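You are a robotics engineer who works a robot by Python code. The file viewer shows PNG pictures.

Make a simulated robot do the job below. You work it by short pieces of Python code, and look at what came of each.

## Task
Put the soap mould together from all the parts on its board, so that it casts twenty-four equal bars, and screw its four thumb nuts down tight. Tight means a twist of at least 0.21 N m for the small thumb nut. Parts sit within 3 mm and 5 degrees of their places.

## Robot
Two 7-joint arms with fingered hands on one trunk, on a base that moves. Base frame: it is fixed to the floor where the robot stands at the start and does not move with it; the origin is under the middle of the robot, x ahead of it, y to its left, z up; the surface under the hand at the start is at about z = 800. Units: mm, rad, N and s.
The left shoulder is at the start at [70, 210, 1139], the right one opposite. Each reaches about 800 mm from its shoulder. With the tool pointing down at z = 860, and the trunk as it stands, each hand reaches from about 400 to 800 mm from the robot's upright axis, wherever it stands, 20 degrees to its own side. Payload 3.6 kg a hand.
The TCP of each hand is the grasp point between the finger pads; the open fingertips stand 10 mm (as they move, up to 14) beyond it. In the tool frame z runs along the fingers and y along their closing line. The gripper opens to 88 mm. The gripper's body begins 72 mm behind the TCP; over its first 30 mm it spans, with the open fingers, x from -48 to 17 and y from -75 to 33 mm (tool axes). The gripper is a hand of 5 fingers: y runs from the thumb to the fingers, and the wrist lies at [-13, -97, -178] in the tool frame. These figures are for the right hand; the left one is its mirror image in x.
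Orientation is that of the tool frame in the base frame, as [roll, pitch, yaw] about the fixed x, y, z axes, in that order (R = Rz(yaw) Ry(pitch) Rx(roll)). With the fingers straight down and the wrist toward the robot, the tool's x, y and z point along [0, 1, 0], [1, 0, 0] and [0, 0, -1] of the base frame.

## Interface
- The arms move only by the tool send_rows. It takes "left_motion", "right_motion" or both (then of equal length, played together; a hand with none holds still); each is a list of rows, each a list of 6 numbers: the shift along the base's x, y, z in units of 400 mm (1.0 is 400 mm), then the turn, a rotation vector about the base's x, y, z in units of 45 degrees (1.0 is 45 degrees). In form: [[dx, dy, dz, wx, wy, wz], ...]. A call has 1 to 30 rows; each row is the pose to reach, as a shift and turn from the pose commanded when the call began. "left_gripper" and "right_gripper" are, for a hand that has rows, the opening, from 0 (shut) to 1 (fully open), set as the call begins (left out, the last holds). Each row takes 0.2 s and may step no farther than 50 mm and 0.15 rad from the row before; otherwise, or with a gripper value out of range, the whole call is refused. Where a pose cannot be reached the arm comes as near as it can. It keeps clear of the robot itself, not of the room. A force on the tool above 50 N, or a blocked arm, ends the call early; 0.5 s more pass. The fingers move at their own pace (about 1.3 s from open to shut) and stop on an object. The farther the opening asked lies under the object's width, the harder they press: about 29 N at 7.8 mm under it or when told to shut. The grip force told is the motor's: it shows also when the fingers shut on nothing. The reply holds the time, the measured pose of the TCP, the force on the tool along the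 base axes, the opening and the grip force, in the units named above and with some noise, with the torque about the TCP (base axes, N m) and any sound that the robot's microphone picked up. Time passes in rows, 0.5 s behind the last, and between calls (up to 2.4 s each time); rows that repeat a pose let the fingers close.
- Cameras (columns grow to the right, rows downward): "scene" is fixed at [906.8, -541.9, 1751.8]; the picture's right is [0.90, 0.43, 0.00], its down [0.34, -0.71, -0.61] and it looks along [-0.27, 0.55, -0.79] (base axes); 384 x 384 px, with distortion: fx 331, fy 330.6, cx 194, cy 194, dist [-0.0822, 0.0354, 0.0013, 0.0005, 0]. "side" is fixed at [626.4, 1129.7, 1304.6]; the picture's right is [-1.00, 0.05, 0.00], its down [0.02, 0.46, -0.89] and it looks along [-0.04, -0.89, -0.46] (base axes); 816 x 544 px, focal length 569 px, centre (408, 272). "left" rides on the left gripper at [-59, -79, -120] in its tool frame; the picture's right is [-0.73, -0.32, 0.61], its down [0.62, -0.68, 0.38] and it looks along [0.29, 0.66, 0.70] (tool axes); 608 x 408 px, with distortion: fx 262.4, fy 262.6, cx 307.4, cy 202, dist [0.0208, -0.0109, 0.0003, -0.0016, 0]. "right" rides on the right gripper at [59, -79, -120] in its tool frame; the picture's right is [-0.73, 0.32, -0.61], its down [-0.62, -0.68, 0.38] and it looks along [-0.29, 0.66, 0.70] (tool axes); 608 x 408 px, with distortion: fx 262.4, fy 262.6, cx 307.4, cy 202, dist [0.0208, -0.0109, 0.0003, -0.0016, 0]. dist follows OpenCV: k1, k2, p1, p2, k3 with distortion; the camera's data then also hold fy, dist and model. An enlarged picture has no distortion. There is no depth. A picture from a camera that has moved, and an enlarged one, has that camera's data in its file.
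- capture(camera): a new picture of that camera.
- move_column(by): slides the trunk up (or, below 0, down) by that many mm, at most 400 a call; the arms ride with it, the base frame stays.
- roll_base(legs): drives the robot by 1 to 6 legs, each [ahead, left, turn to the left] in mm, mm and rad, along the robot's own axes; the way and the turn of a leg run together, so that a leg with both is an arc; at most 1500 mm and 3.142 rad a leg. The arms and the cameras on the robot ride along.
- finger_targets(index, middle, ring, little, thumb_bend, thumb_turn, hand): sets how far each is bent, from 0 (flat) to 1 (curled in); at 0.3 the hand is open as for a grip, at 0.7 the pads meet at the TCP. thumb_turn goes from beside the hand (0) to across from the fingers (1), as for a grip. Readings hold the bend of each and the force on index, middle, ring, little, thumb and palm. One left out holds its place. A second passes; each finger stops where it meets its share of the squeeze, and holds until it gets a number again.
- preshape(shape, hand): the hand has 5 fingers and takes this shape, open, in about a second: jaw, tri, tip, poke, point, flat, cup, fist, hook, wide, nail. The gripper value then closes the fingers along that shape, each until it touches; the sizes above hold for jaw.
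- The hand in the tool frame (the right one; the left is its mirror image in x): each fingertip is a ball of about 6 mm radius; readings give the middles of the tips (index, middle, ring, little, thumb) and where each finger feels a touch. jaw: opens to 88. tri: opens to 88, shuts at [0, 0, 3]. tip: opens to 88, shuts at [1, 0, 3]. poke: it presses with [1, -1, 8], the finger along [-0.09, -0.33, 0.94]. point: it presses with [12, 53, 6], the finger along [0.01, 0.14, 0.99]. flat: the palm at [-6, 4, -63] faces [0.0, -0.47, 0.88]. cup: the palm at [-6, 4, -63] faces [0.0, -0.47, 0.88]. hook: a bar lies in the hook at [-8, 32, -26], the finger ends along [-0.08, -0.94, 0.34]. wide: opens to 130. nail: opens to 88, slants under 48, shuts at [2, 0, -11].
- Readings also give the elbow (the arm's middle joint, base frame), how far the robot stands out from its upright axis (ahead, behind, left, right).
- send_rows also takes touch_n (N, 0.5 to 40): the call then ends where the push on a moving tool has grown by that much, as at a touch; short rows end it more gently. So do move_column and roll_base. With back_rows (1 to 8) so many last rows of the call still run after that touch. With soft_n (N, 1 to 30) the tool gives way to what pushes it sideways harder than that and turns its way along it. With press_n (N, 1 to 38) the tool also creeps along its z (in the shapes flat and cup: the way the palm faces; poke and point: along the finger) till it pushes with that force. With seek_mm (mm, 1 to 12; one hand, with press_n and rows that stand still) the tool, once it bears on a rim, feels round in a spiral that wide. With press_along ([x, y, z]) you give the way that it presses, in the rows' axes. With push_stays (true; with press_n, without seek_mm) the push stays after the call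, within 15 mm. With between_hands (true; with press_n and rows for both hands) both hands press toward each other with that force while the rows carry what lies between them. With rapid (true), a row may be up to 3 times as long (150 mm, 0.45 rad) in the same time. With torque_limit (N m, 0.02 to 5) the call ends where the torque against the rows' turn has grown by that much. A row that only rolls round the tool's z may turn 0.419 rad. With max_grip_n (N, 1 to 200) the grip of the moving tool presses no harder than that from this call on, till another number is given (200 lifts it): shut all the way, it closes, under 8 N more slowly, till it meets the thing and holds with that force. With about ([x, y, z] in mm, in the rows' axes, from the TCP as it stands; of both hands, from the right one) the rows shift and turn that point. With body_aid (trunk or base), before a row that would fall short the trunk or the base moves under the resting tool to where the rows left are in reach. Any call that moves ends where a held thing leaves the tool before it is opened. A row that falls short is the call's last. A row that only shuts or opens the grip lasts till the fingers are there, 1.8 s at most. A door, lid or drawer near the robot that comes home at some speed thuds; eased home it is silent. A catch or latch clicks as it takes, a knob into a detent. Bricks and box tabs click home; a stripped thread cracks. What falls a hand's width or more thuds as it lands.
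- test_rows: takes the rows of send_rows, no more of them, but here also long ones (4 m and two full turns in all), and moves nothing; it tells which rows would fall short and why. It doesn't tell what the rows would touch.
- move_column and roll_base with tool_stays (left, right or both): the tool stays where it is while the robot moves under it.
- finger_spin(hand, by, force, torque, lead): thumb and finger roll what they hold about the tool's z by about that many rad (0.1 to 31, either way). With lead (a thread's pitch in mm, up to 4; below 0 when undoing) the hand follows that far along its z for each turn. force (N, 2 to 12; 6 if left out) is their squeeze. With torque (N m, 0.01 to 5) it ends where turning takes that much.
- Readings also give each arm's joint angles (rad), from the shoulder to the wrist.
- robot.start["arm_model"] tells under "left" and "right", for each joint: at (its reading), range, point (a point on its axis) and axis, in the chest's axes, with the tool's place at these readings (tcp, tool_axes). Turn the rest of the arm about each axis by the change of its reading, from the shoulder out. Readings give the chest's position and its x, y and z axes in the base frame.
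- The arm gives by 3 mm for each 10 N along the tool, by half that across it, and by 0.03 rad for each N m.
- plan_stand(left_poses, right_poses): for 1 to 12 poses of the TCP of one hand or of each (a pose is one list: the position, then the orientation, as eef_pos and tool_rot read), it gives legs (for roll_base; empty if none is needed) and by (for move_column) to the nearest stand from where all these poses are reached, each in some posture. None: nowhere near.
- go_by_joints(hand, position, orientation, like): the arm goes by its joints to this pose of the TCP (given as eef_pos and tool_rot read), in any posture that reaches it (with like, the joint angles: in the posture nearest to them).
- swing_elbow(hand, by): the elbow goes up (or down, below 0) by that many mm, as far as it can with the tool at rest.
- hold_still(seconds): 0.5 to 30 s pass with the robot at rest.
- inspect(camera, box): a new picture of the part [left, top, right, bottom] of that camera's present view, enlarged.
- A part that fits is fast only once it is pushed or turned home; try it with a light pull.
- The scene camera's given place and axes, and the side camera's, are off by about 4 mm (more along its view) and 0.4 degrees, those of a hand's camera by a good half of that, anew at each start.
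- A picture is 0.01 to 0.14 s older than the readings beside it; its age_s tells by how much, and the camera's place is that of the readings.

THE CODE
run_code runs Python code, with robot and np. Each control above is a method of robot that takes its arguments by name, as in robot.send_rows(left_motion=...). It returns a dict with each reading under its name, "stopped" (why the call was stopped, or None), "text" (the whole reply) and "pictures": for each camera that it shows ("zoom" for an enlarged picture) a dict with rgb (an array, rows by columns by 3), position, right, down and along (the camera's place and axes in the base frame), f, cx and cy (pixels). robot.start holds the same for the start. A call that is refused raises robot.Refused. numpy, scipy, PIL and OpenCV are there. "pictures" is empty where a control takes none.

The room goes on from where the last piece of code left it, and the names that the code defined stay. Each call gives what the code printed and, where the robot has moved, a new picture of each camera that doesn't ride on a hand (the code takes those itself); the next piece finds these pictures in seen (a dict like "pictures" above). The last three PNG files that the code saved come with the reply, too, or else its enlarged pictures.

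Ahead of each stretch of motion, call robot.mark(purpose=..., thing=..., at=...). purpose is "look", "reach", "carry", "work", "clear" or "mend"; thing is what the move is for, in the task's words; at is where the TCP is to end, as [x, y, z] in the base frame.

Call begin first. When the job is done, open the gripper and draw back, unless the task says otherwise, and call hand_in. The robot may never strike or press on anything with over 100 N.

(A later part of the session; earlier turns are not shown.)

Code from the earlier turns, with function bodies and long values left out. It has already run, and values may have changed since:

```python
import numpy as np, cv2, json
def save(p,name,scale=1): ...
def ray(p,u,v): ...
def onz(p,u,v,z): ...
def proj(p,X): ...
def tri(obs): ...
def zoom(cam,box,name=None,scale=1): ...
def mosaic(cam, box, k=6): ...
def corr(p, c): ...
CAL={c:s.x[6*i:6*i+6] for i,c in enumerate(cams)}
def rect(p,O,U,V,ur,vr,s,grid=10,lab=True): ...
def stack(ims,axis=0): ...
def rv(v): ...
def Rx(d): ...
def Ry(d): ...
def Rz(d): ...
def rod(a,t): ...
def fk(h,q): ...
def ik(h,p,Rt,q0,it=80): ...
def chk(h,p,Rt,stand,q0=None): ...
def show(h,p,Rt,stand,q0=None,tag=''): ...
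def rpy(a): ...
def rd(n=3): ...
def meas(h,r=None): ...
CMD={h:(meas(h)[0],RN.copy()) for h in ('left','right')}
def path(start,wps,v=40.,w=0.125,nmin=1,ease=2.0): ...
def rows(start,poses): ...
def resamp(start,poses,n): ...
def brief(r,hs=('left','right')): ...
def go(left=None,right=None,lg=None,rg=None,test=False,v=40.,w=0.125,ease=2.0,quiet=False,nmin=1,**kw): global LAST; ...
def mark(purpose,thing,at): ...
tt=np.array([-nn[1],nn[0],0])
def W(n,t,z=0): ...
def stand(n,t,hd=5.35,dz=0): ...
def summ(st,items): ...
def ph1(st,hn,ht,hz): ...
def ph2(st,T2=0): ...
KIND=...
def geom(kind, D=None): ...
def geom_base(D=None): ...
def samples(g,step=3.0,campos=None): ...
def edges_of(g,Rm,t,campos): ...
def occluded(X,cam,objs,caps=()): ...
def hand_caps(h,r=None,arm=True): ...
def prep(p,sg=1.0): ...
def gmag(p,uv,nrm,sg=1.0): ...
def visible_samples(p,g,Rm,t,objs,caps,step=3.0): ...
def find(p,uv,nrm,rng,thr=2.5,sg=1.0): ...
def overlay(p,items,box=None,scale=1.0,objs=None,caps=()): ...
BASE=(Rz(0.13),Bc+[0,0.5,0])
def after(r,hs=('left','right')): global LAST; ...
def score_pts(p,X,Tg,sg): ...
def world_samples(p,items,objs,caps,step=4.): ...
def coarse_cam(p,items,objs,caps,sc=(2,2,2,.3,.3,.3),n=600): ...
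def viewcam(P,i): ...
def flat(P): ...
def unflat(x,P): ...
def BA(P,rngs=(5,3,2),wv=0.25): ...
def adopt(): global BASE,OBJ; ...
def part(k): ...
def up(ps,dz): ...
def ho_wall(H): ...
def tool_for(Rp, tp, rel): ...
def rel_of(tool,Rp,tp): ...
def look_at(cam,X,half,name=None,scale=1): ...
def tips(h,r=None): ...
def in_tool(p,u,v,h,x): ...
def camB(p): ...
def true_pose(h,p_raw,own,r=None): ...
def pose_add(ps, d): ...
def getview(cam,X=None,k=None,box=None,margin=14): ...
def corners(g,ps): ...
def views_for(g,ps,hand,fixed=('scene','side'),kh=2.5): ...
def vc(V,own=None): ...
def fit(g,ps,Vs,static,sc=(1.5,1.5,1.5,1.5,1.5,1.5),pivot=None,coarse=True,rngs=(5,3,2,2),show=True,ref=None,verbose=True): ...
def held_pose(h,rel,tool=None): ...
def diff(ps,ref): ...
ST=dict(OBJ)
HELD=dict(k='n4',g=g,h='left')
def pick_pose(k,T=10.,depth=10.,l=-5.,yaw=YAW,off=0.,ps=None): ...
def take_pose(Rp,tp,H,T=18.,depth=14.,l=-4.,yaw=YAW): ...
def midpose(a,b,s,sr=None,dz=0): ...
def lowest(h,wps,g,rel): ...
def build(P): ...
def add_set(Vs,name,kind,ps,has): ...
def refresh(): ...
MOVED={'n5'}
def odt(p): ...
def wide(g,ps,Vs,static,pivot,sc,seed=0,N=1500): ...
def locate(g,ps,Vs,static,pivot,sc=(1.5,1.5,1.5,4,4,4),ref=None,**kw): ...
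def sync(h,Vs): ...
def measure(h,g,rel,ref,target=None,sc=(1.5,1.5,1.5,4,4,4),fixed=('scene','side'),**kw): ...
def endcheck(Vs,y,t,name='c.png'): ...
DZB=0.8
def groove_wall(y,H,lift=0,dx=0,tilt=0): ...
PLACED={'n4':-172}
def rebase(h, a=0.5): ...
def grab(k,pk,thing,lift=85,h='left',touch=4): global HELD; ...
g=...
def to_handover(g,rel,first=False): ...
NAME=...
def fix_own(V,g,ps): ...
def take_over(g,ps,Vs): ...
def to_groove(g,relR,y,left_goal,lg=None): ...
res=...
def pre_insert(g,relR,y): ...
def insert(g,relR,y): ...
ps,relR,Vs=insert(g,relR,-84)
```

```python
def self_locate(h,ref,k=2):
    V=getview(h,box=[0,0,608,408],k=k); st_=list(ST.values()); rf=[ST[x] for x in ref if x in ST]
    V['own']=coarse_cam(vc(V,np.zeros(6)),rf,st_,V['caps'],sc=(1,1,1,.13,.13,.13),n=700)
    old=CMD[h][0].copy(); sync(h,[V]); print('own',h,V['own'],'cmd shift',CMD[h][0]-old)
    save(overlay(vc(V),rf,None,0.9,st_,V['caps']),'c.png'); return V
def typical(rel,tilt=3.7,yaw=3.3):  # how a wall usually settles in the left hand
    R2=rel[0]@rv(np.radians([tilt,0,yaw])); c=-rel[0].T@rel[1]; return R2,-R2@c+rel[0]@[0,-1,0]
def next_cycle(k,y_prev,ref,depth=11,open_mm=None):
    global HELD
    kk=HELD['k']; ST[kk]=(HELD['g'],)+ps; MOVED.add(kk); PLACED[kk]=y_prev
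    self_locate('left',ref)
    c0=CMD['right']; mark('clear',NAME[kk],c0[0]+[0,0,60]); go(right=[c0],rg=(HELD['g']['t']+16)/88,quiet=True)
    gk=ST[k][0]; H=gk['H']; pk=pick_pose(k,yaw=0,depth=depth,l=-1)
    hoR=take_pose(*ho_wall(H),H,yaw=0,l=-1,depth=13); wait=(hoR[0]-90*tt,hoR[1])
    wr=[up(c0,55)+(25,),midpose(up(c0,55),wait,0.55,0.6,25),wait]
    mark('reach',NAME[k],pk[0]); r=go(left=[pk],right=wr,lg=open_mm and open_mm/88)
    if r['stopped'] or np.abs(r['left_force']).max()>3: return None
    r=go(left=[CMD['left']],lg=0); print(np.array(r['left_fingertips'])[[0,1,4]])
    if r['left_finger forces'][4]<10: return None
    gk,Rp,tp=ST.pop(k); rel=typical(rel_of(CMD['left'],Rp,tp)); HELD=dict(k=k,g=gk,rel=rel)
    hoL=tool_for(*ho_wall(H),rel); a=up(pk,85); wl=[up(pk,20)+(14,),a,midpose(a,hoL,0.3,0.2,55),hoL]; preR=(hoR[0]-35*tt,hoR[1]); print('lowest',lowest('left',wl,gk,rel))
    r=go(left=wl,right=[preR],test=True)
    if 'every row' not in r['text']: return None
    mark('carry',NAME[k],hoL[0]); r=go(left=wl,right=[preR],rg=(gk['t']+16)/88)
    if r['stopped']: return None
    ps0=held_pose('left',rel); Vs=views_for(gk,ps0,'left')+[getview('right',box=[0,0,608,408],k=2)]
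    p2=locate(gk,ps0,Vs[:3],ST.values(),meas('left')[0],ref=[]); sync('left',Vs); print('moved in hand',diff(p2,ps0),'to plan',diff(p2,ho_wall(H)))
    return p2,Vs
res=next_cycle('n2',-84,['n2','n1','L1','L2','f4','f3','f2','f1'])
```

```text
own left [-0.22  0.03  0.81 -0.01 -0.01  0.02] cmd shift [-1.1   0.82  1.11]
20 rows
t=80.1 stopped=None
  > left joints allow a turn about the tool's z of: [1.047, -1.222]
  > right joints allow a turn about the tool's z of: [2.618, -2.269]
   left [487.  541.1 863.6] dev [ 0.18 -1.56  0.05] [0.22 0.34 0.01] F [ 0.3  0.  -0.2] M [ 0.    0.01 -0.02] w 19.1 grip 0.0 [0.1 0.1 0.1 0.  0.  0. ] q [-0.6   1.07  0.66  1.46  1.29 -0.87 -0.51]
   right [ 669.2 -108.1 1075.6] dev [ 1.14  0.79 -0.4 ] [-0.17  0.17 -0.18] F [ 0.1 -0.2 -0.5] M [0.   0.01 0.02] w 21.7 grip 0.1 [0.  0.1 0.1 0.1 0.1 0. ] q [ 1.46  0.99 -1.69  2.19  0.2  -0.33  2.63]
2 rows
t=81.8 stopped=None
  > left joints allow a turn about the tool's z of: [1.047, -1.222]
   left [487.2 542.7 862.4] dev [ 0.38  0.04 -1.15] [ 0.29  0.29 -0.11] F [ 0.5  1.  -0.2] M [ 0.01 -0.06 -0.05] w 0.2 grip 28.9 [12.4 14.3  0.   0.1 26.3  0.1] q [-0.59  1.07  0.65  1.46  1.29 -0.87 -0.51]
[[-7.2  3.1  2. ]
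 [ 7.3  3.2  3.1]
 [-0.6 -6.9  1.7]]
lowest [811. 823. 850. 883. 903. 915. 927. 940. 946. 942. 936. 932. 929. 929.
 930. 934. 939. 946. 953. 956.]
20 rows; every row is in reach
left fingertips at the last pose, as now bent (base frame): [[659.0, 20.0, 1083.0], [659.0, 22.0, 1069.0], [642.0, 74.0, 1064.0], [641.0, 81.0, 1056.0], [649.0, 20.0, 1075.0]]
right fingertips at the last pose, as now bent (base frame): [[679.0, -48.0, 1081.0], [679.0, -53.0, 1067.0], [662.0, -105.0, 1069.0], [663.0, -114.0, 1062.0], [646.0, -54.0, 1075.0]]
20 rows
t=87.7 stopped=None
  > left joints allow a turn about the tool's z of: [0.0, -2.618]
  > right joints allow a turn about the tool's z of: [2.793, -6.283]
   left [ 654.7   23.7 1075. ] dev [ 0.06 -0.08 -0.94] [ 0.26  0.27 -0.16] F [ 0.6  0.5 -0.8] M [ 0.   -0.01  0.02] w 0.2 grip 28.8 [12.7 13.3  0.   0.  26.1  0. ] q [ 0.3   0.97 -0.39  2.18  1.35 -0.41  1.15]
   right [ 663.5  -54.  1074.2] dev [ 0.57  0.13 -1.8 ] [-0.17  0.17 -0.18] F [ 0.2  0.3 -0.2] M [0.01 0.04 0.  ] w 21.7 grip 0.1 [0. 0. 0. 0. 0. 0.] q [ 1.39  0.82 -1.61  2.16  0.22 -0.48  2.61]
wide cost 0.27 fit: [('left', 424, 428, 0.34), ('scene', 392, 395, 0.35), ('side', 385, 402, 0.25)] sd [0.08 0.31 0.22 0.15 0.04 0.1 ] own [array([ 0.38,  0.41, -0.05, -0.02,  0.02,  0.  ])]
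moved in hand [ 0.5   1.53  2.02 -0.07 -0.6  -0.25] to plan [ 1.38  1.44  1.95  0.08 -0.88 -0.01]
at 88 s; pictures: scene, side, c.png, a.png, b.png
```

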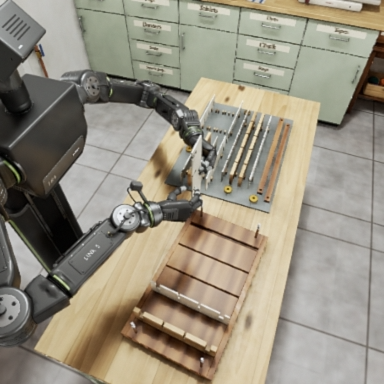

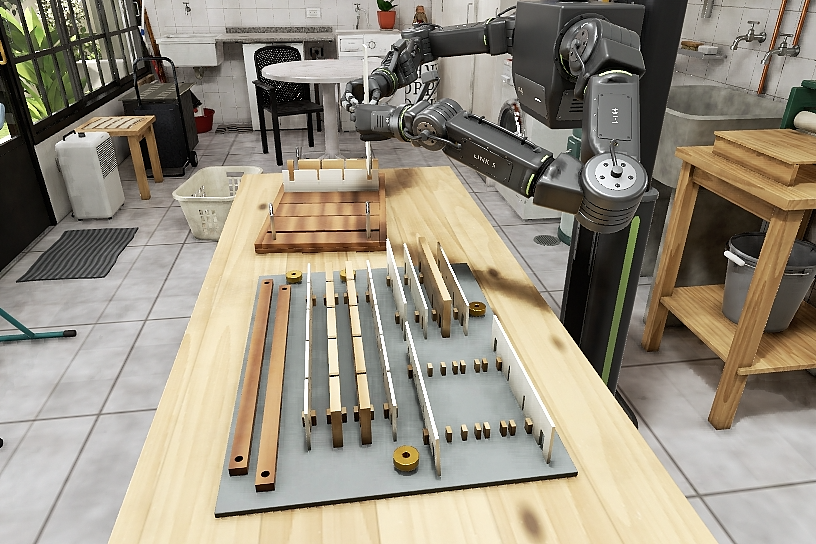

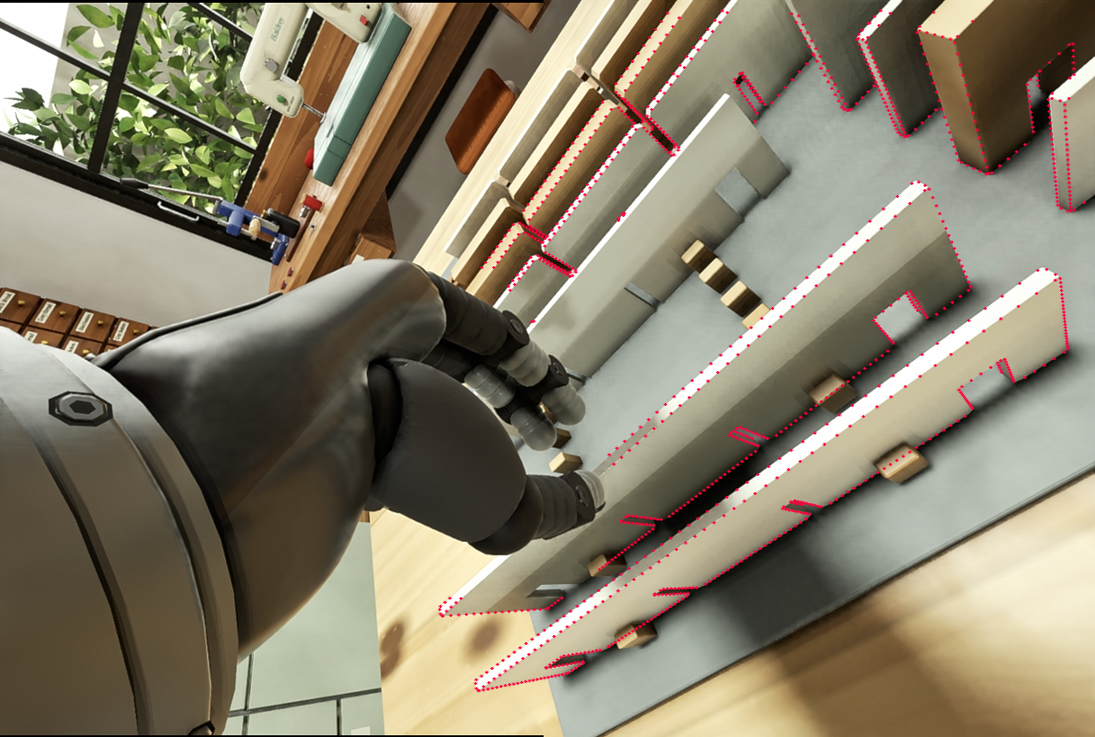

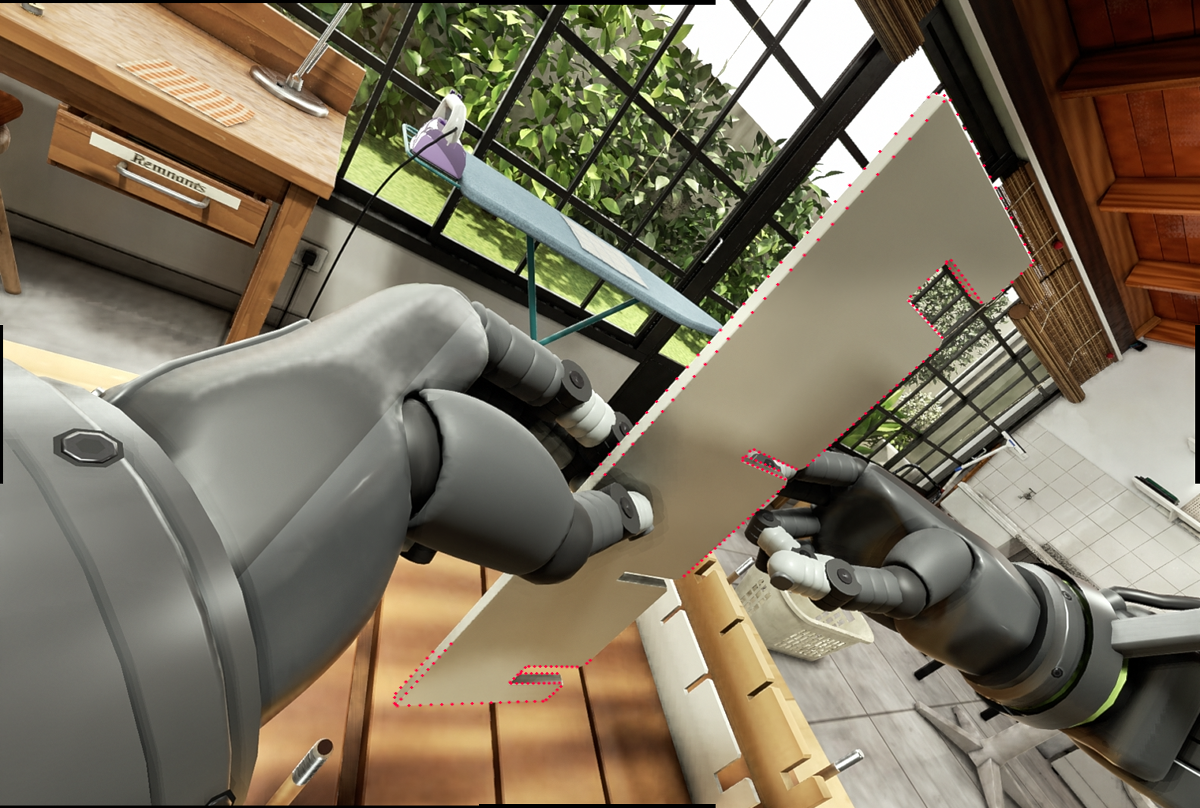

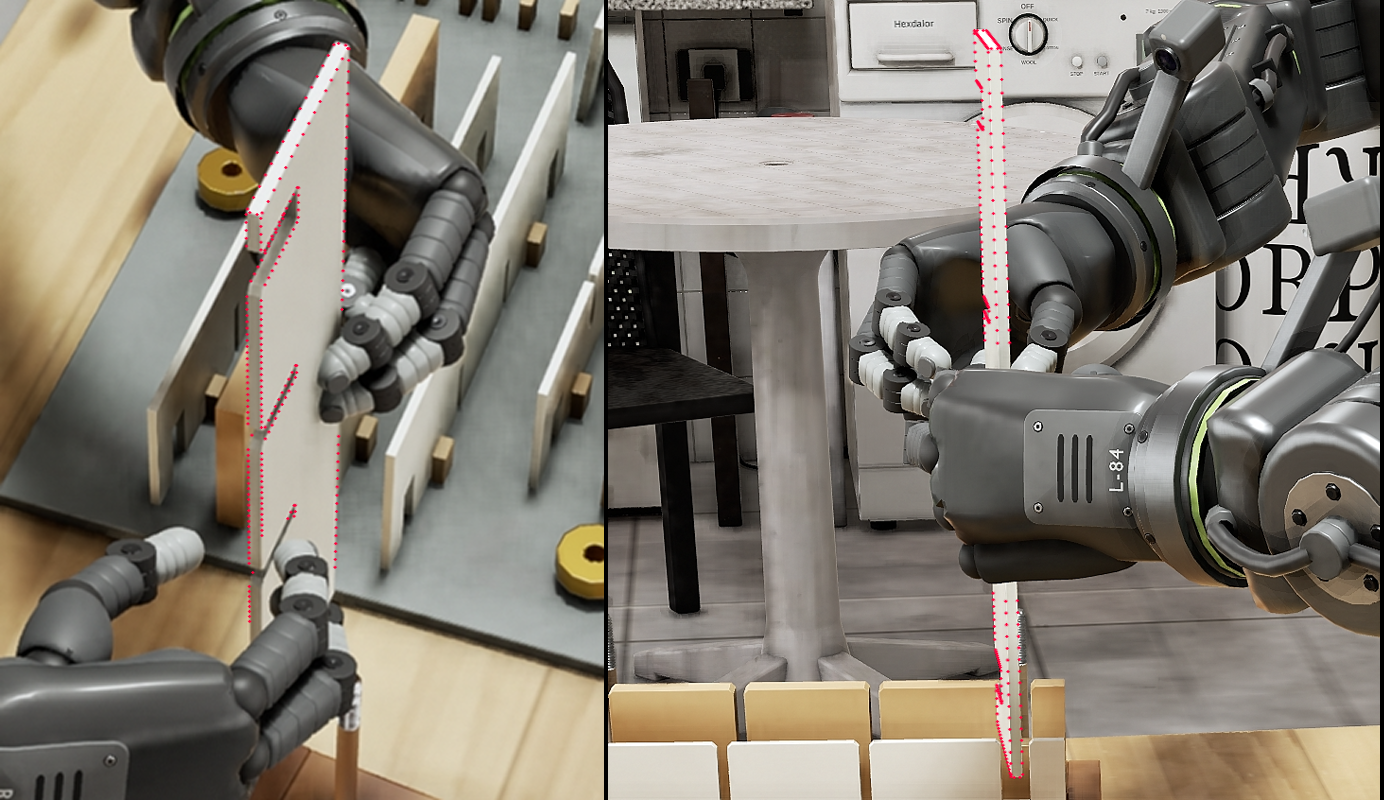

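```python
def settleR(rel,d=(-5,2,2)):
    R2=rel[0]@rv(np.radians(d)); c=-rel[0].T@rel[1]; return R2,-R2@c
g=HELD['g']; H=g['H']
relR=take_over(g,*res)
if relR:
    pk=pick_pose('f4',yaw=0,depth=11,l=-1)
    res=to_groove(g,settleR(relR),0,[up(pk,110),up(pk,35)])
```

```text
own right [-0.39  0.26 -0.38  0.06  0.02  0.08]
2 rows
t=91.1 stopped=None
  > right joints allow a turn about the tool's z of: [2.793, -6.283]
   right [ 657.8  -17.8 1074.4] dev [-0.17 -0.31  0.62] [-0.12  0.02  0.45] F [ 1.5  2.  -0.4] M [ 0.02 -0.03 -0.04] w 0.0 grip 29.2 [13.2 14.2  0.   0.1 27.   0.1] q [ 1.34  0.7  -1.56  2.12  0.19 -0.55  2.62]
[[ 6.8  3.3  2.5]
 [-7.7  4.1  3. ]
 [-0.2 -6.2  2.8]] [0.1, -1.0, 0.1] [-0.01, 0.02, 0.02]
None [13.3, 13.9, 0.0, 0.0, 27.2, 0.0] [-0.4, -0.5, 0.2]
lowest [953. 951. 945. 940. 935. 932. 930. 928. 929. 930. 932. 935. 937. 935.
 930. 926. 922. 913. 893. 868. 850. 843.]
22 rows; every row is in reach
left fingertips at the last pose, as now bent (base frame): [[625.0, 278.0, 895.0], [623.0, 293.0, 898.0], [603.0, 295.0, 949.0], [601.0, 304.0, 956.0], [595.0, 282.0, 897.0]]
right fingertips at the last pose, as now bent (base frame): [[750.0, -164.0, 896.0], [764.0, -163.0, 900.0], [763.0, -176.0, 958.0], [771.0, -177.0, 965.0], [757.0, -173.0, 898.0]]
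22 rows
t=97.7 stopped=None
  > left joints allow a turn about the tool's z of: [1.571, -0.349]
  > right joints allow a turn about the tool's z of: [3.491, -5.061]
   left [610.2 282.3 898.4] dev [ 1.05 -1.09 -0.15] [-0.22  0.18 -0.24] F [ 0.1  0.4 -0.9] M [0.04 0.01 0.01] w 17.8 grip 0.1 [0.1 0.  0.  0.1 0.  0. ] q [ 0.24  1.33 -0.48  2.1   0.7  -1.09  0.72]
   right [ 756.2 -167.2  901.4] dev [ 0.67 -0.44  1.17] [-0.39  0.05  0.05] F [-0.2 -0.5 -0.5] M [ 0.05 -0.02 -0.03] w 0.0 grip 29.4 [13.7 14.9  0.1  0.  28.5  0. ] q [ 1.82  0.54 -2.36  1.53 -0.35  0.35  1.57]
wide cost 0.29 fit: [('right', 425, 433, 0.26), ('scene', 299, 318, 0.4), ('side', 621, 623, 0.35)] sd [0.08 0.13 0.08 0.13 0.05 0.07] own [array([ 1.21, -1.08,  1.28, -0.1 ,  0.06,  0.07])]
moved in hand [-1.87  2.49  3.86  0.14 -0.94 -0.16] to target [ -2.17   1.54 -31.98  -0.23  -2.27  -0.06]
at 98 s; pictures: scene, side, a.png, b.png
```

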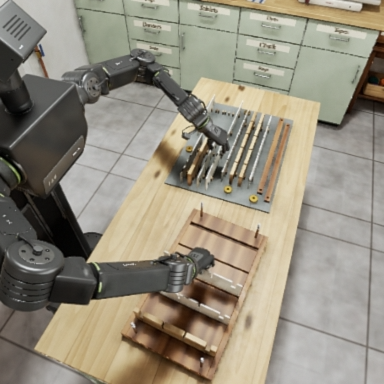

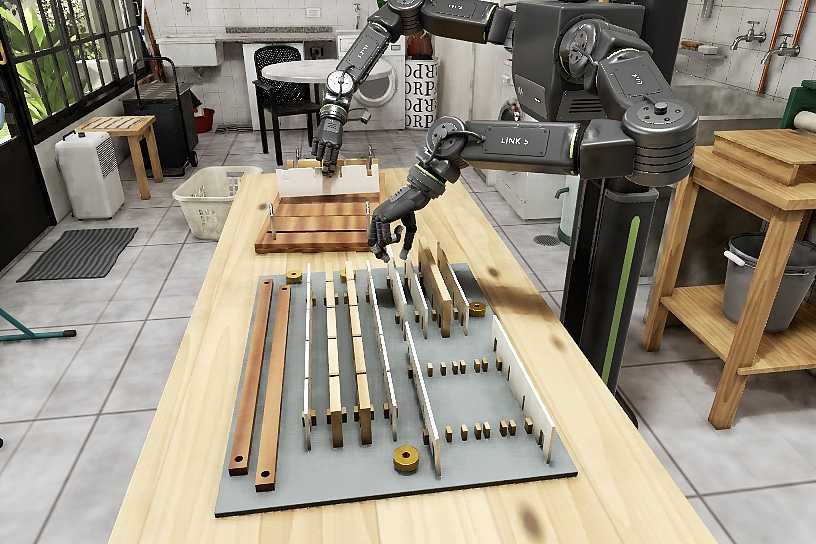

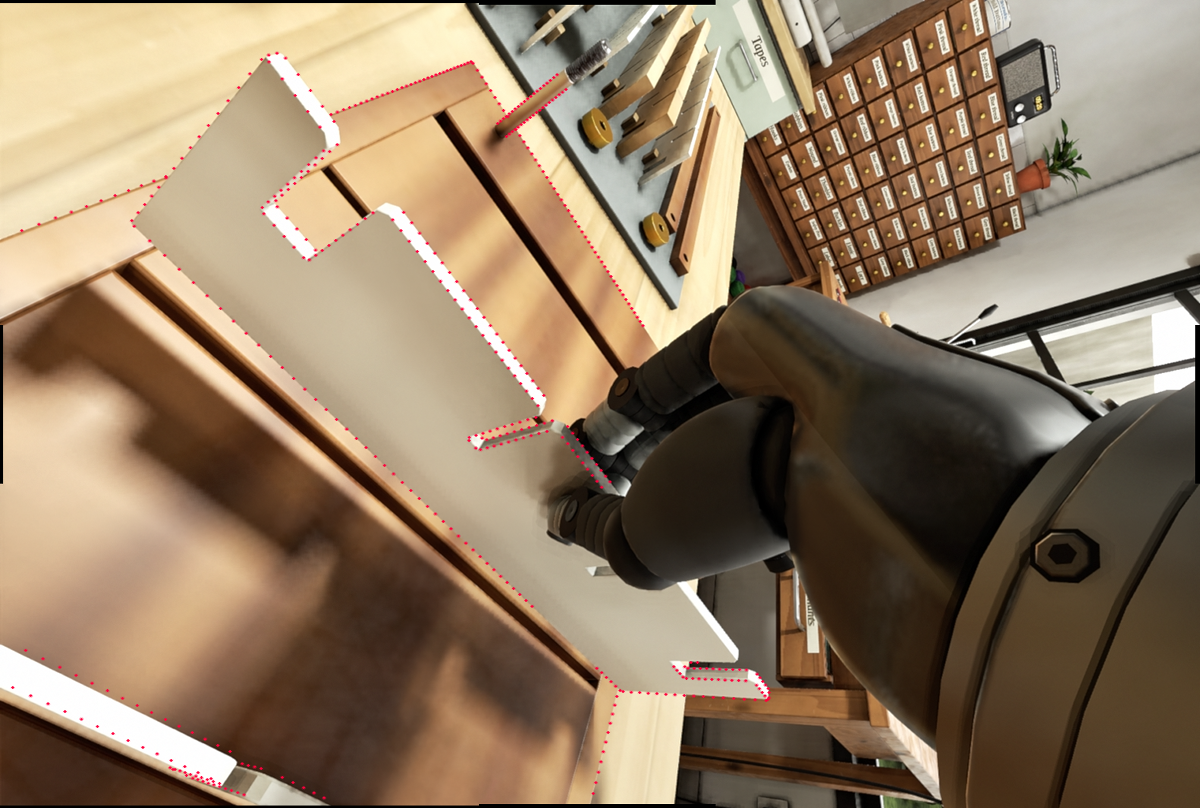

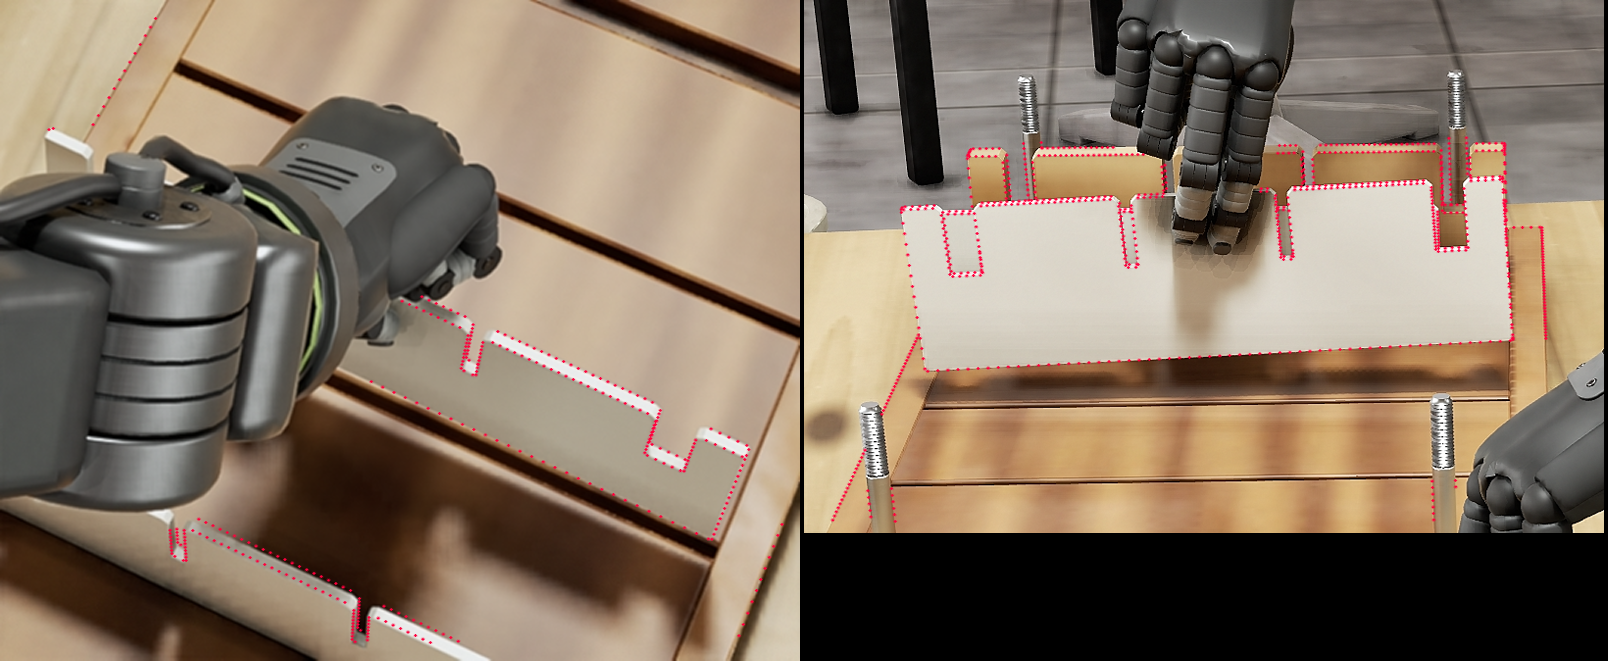

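```python
def seat(y):
    global ps,relR,Vs
    g=HELD['g']; ps,relR,Vs=pre_insert(g,relR,y); d=diff(ps,groove_wall(y,g['H'],17.5,-1.5,1.3))
    if abs(d[0])<1.6 and abs(d[1])<1.3 and np.abs(d[3:]).max()<0.9:
        ps,relR,Vs=insert(g,relR,y); d=diff(ps,groove_wall(y,g['H'])); return np.abs(d[:3]).max()<1 and abs(d[4])<0.3
    return False
ps,relR,Vs=res
print(seat(0))
```

```text
wide cost 0.29 fit: [('right', 404, 417, 0.38), ('scene', 351, 354, 0.45), ('side', 609, 613, 0.25)] sd [0.07 0.11 0.08 0.13 0.05 0.06] own [array([-0.43, -0.88,  0.16, -0.06, -0.12,  0.03])]
moved in hand [ 1.62 -1.75 -1.49 -0.36 -0.28  0.25] to target [-1.02  1.16  0.01 -0.26 -0.55 -0.04]
10 rows
t=101.1 stopped=None
  > right joints allow a turn about the tool's z of: [2.967, -4.712]
   right [ 755.4 -165.2  868.3] dev [-0.02  1.04  1.71] [ 0.08 -0.12  0.03] F [-2.7  0.3  5.6] M [-0.02 -0.03 -0.05] w 0.0 grip 28.4 [14.2 14.2  0.   0.  28.4  0.1] q [ 1.71  0.55 -2.32  1.51 -0.37  0.27  1.49]
wide cost 0.25 fit: [('right', 350, 358, 0.34), ('scene', 288, 291, 0.51), ('side', 503, 503, 0.41)] sd [0.08 0.12 0.09 0.31 0.06 0.07] own [array([ 0.39, -0.01,  1.16, -0.06, -0.08, -0.01])]
moved in hand [-1.12  0.9  -0.93 -0.   -0.09  0.09] to target [ 0.29 -0.91 -0.19 -0.02  0.    0.08]
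True
at 101 s; pictures: scene, side, a.png, b.png
```

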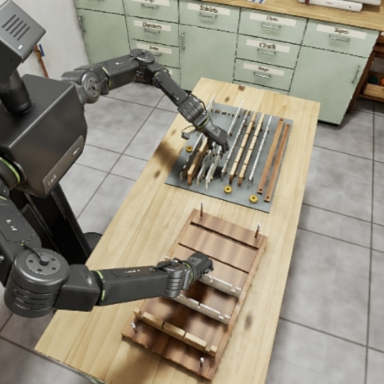

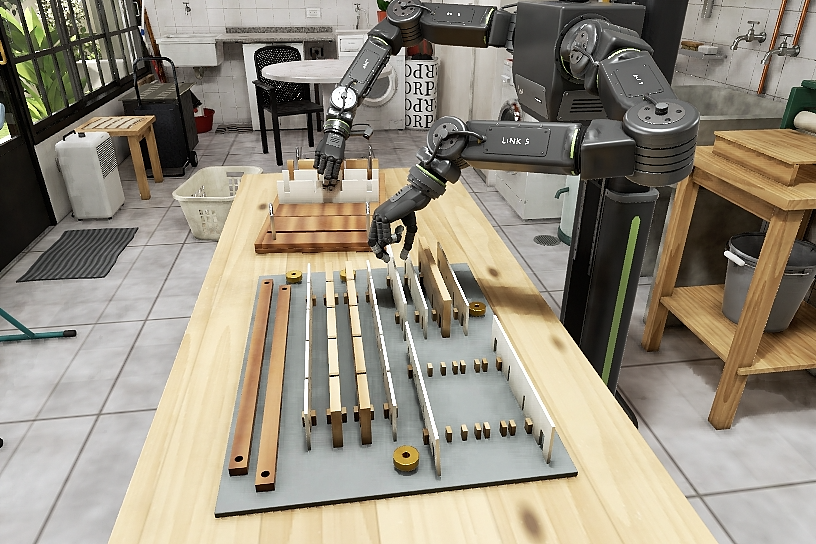

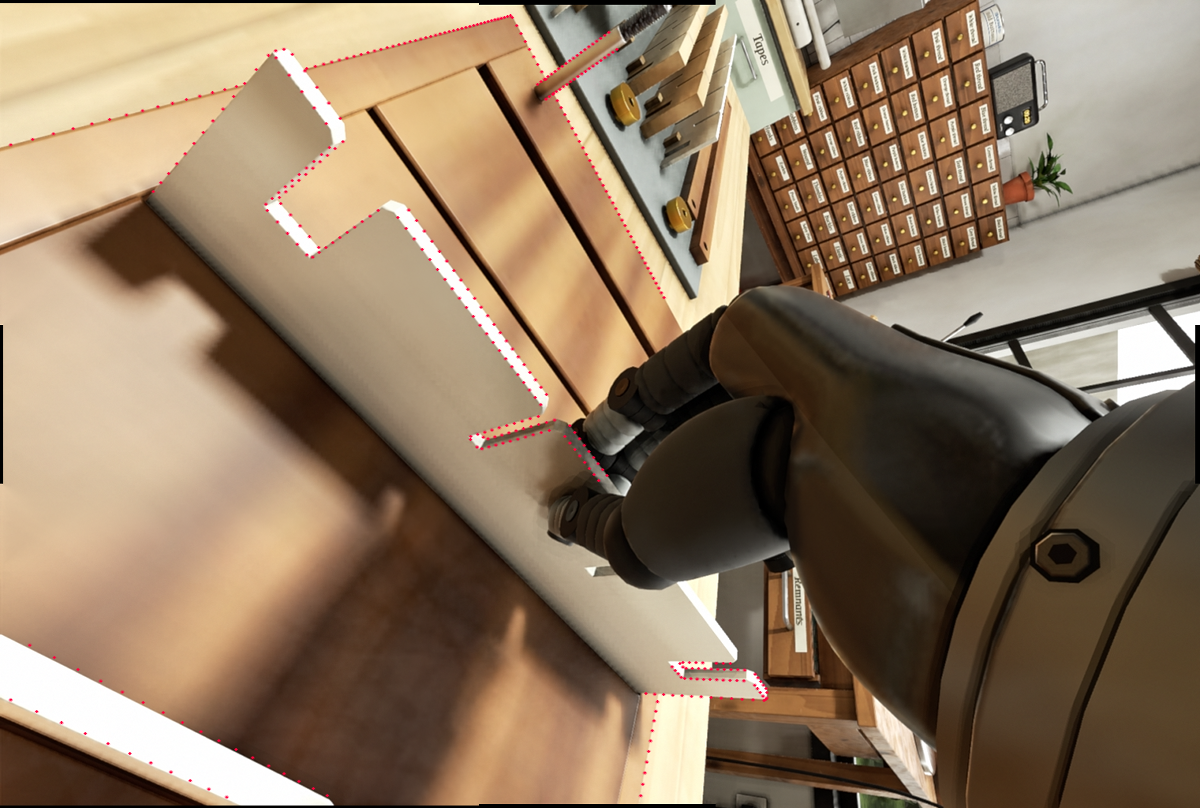

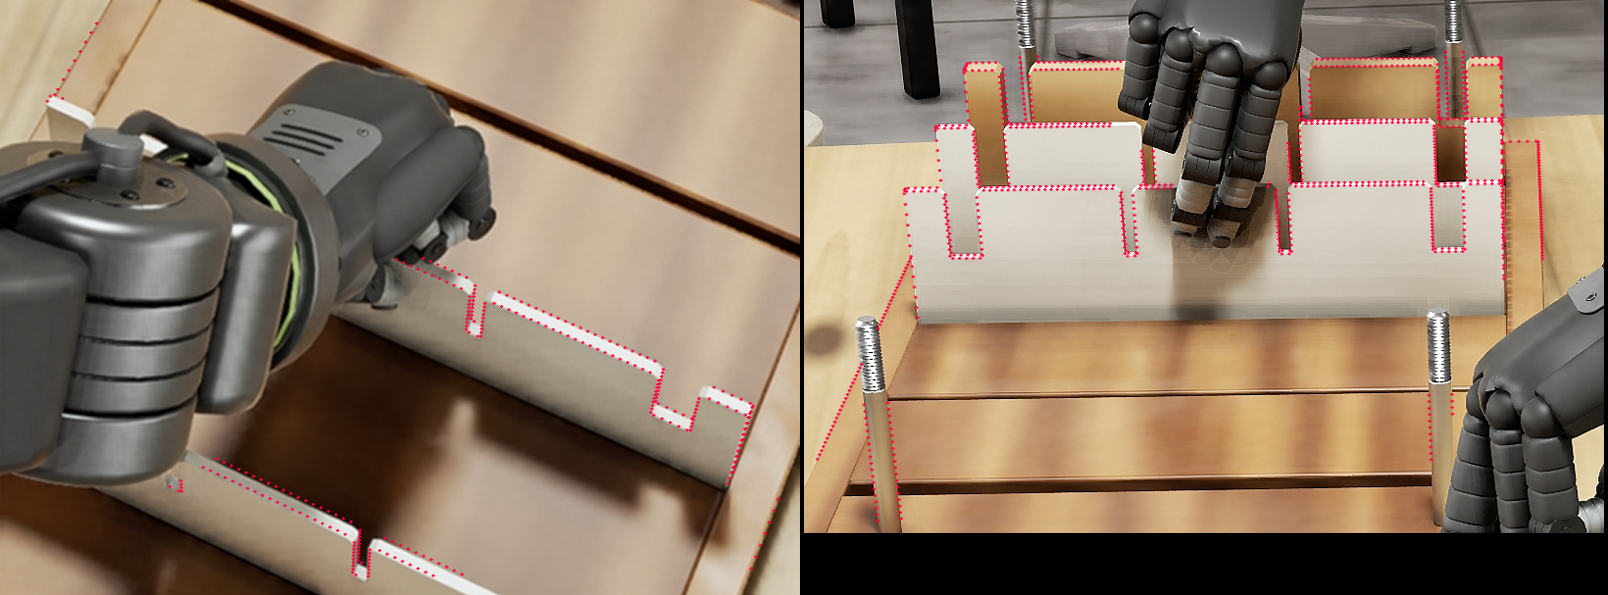

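```python
def refit_placed(k,Vs=None,extra=(),show=False):
    gk=ST[k][0]; y=PLACED[k]; w=groove_wall(y,gk['H']); V2=Vs or views_for(gk,w,None)
    others=[v for kk,v in ST.items() if kk!=k]+list(extra)
    p2,c=wide(gk,w,V2,others,w[1]+[0,0,6],(0.4,0.4,0.15,2.0,0.05,0.15))
    p2=fit(gk,p2,V2,others,pivot=w[1]+[0,0,6],sc=(.3,.15,.1,2,.05,.1),coarse=False,rngs=(3,2,2),show=show,ref=[ST['base']],verbose=False)
    ST[k]=(gk,)+p2; top=[(p2[1]+p2[0]@[x,0,-gk['H']]-BASE[1])@BASE[0]-[x,y,gk['H']-12+DZB] for x in (-97,97)]
    print(k,y,'cost %.2f'%c,diff(p2,w),'top offset',top); return p2
refit_placed('n3',extra=[(HELD['g'],)+ps],show=True);
def refs(): return ['base','n4']
_measure=measure
def measure(h,g,rel,ref,*a,**k): return _measure(h,g,rel,[x for x in ref if not(x in PLACED and KIND[x]=='cross' and x not in FRESH)],*a,**k)
FRESH=set()
res=next_cycle('f4',0,['f4','f3','f2','f1','L1','L2','L3','L4'])
```

```text
n3 -84 cost 0.22 [ 0.44 -0.03 -0.03  0.21  0.01 -0.03] top offset [array([ 0.43, -0.27,  0.01]), array([ 0.43, -0.16,  0.04])]
own left [ 0.07 -0.94 -1.74  0.03 -0.08  0.16] cmd shift [ 0.1  -1.75  0.68]
21 rows
t=107.9 stopped=None
  > left joints allow a turn about the tool's z of: [2.443, -0.524]
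  > right joints allow a turn about the tool's z of: [2.618, -2.443]
   left [610.9 284.1 863.9] dev [1.75 0.71 0.35] [-0.22  0.18 -0.24] F [ 0.  -0.9 -0.5] M [-0.01  0.01  0.  ] w 17.8 grip 0.0 [0.  0.  0.  0.  0.1 0.1] q [ 0.2   1.27 -0.51  2.04  0.62 -1.03  0.73]
   right [ 668.3 -110.2 1074. ] dev [ 0.24 -1.31 -2.  ] [-0.31 -0.17 -0.14] F [-0.2 -0.3  0. ] M [0.04 0.02 0.  ] w 19.4 grip 0.1 [0.1 0.  0.  0.  0.  0. ] q [ 1.36  1.   -1.56  2.2   0.36 -0.35  2.43]
2 rows
t=109.6 stopped=None
  > left joints allow a turn about the tool's z of: [2.443, -0.524]
   left [611.  284.2 863.8] dev [1.85 0.81 0.25] [-0.22  0.18 -0.36] F [-0.4  0.8 -0.5] M [ 0.02 -0.04 -0.06] w 1.1 grip 29.2 [12.3 13.4  0.   0.  25.6  0. ] q [ 0.2   1.27 -0.51  2.04  0.62 -1.03  0.73]
[[-5.4  4.6  1.5]
 [ 7.3  3.4  3.2]
 [-0.2 -5.9  1.8]]
lowest [810. 822. 847. 880. 905. 923. 940. 945. 940. 935. 931. 929. 929. 931.
 934. 940. 947. 954. 956.]
19 rows; every row is in reach
left fingertips at the last pose, as now bent (base frame): [[660.0, 23.0, 1082.0], [660.0, 24.0, 1069.0], [642.0, 77.0, 1064.0], [641.0, 82.0, 1055.0], [650.0, 22.0, 1075.0]]
right fingertips at the last pose, as now bent (base frame): [[679.0, -49.0, 1080.0], [680.0, -52.0, 1067.0], [662.0, -106.0, 1069.0], [662.0, -114.0, 1063.0], [647.0, -55.0, 1074.0]]
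19 rows
t=114.1 stopped=None
  > left joints allow a turn about the tool's z of: [0.0, -2.618]
  > right joints allow a turn about the tool's z of: [2.793, -5.411]
   left [ 655.8   24.9 1075.9] dev [ 1.16  1.12 -0.04] [-0.13 -0.06 -0.19] F [ 0.7  0.4 -0.5] M [ 0.03  0.01 -0.01] w 0.6 grip 29.3 [13.1 14.1  0.1  0.  27.2  0. ] q [ 0.28  0.93 -0.34  2.17  1.36 -0.45  1.11]
   right [ 664.9  -56.2 1075.3] dev [ 1.97 -2.07 -0.7 ] [-0.31 -0.17 -0.02] F [ 0.4 -0.4  0.1] M [ 0.03 -0.03  0.  ] w 19.4 grip 0.1 [0. 0. 0. 0. 0. 0.] q [ 1.34  0.83 -1.54  2.17  0.29 -0.49  2.51]
wide cost 0.26 fit: [('left', 366, 427, 0.27), ('scene', 377, 386, 0.3), ('side', 382, 403, 0.22)] sd [0.08 0.32 0.21 0.15 0.04 0.1 ] own [array([ 0.32, -0.33, -0.09,  0.  ,  0.06, -0.01])]
moved in hand [ 0.31  0.12  0.7  -0.3  -1.36  0.18] to plan [ 0.38 -1.18  1.7  -0.11 -1.22  0.13]
at 114 s; pictures: scene, side, c.png, a.png, b.png
```

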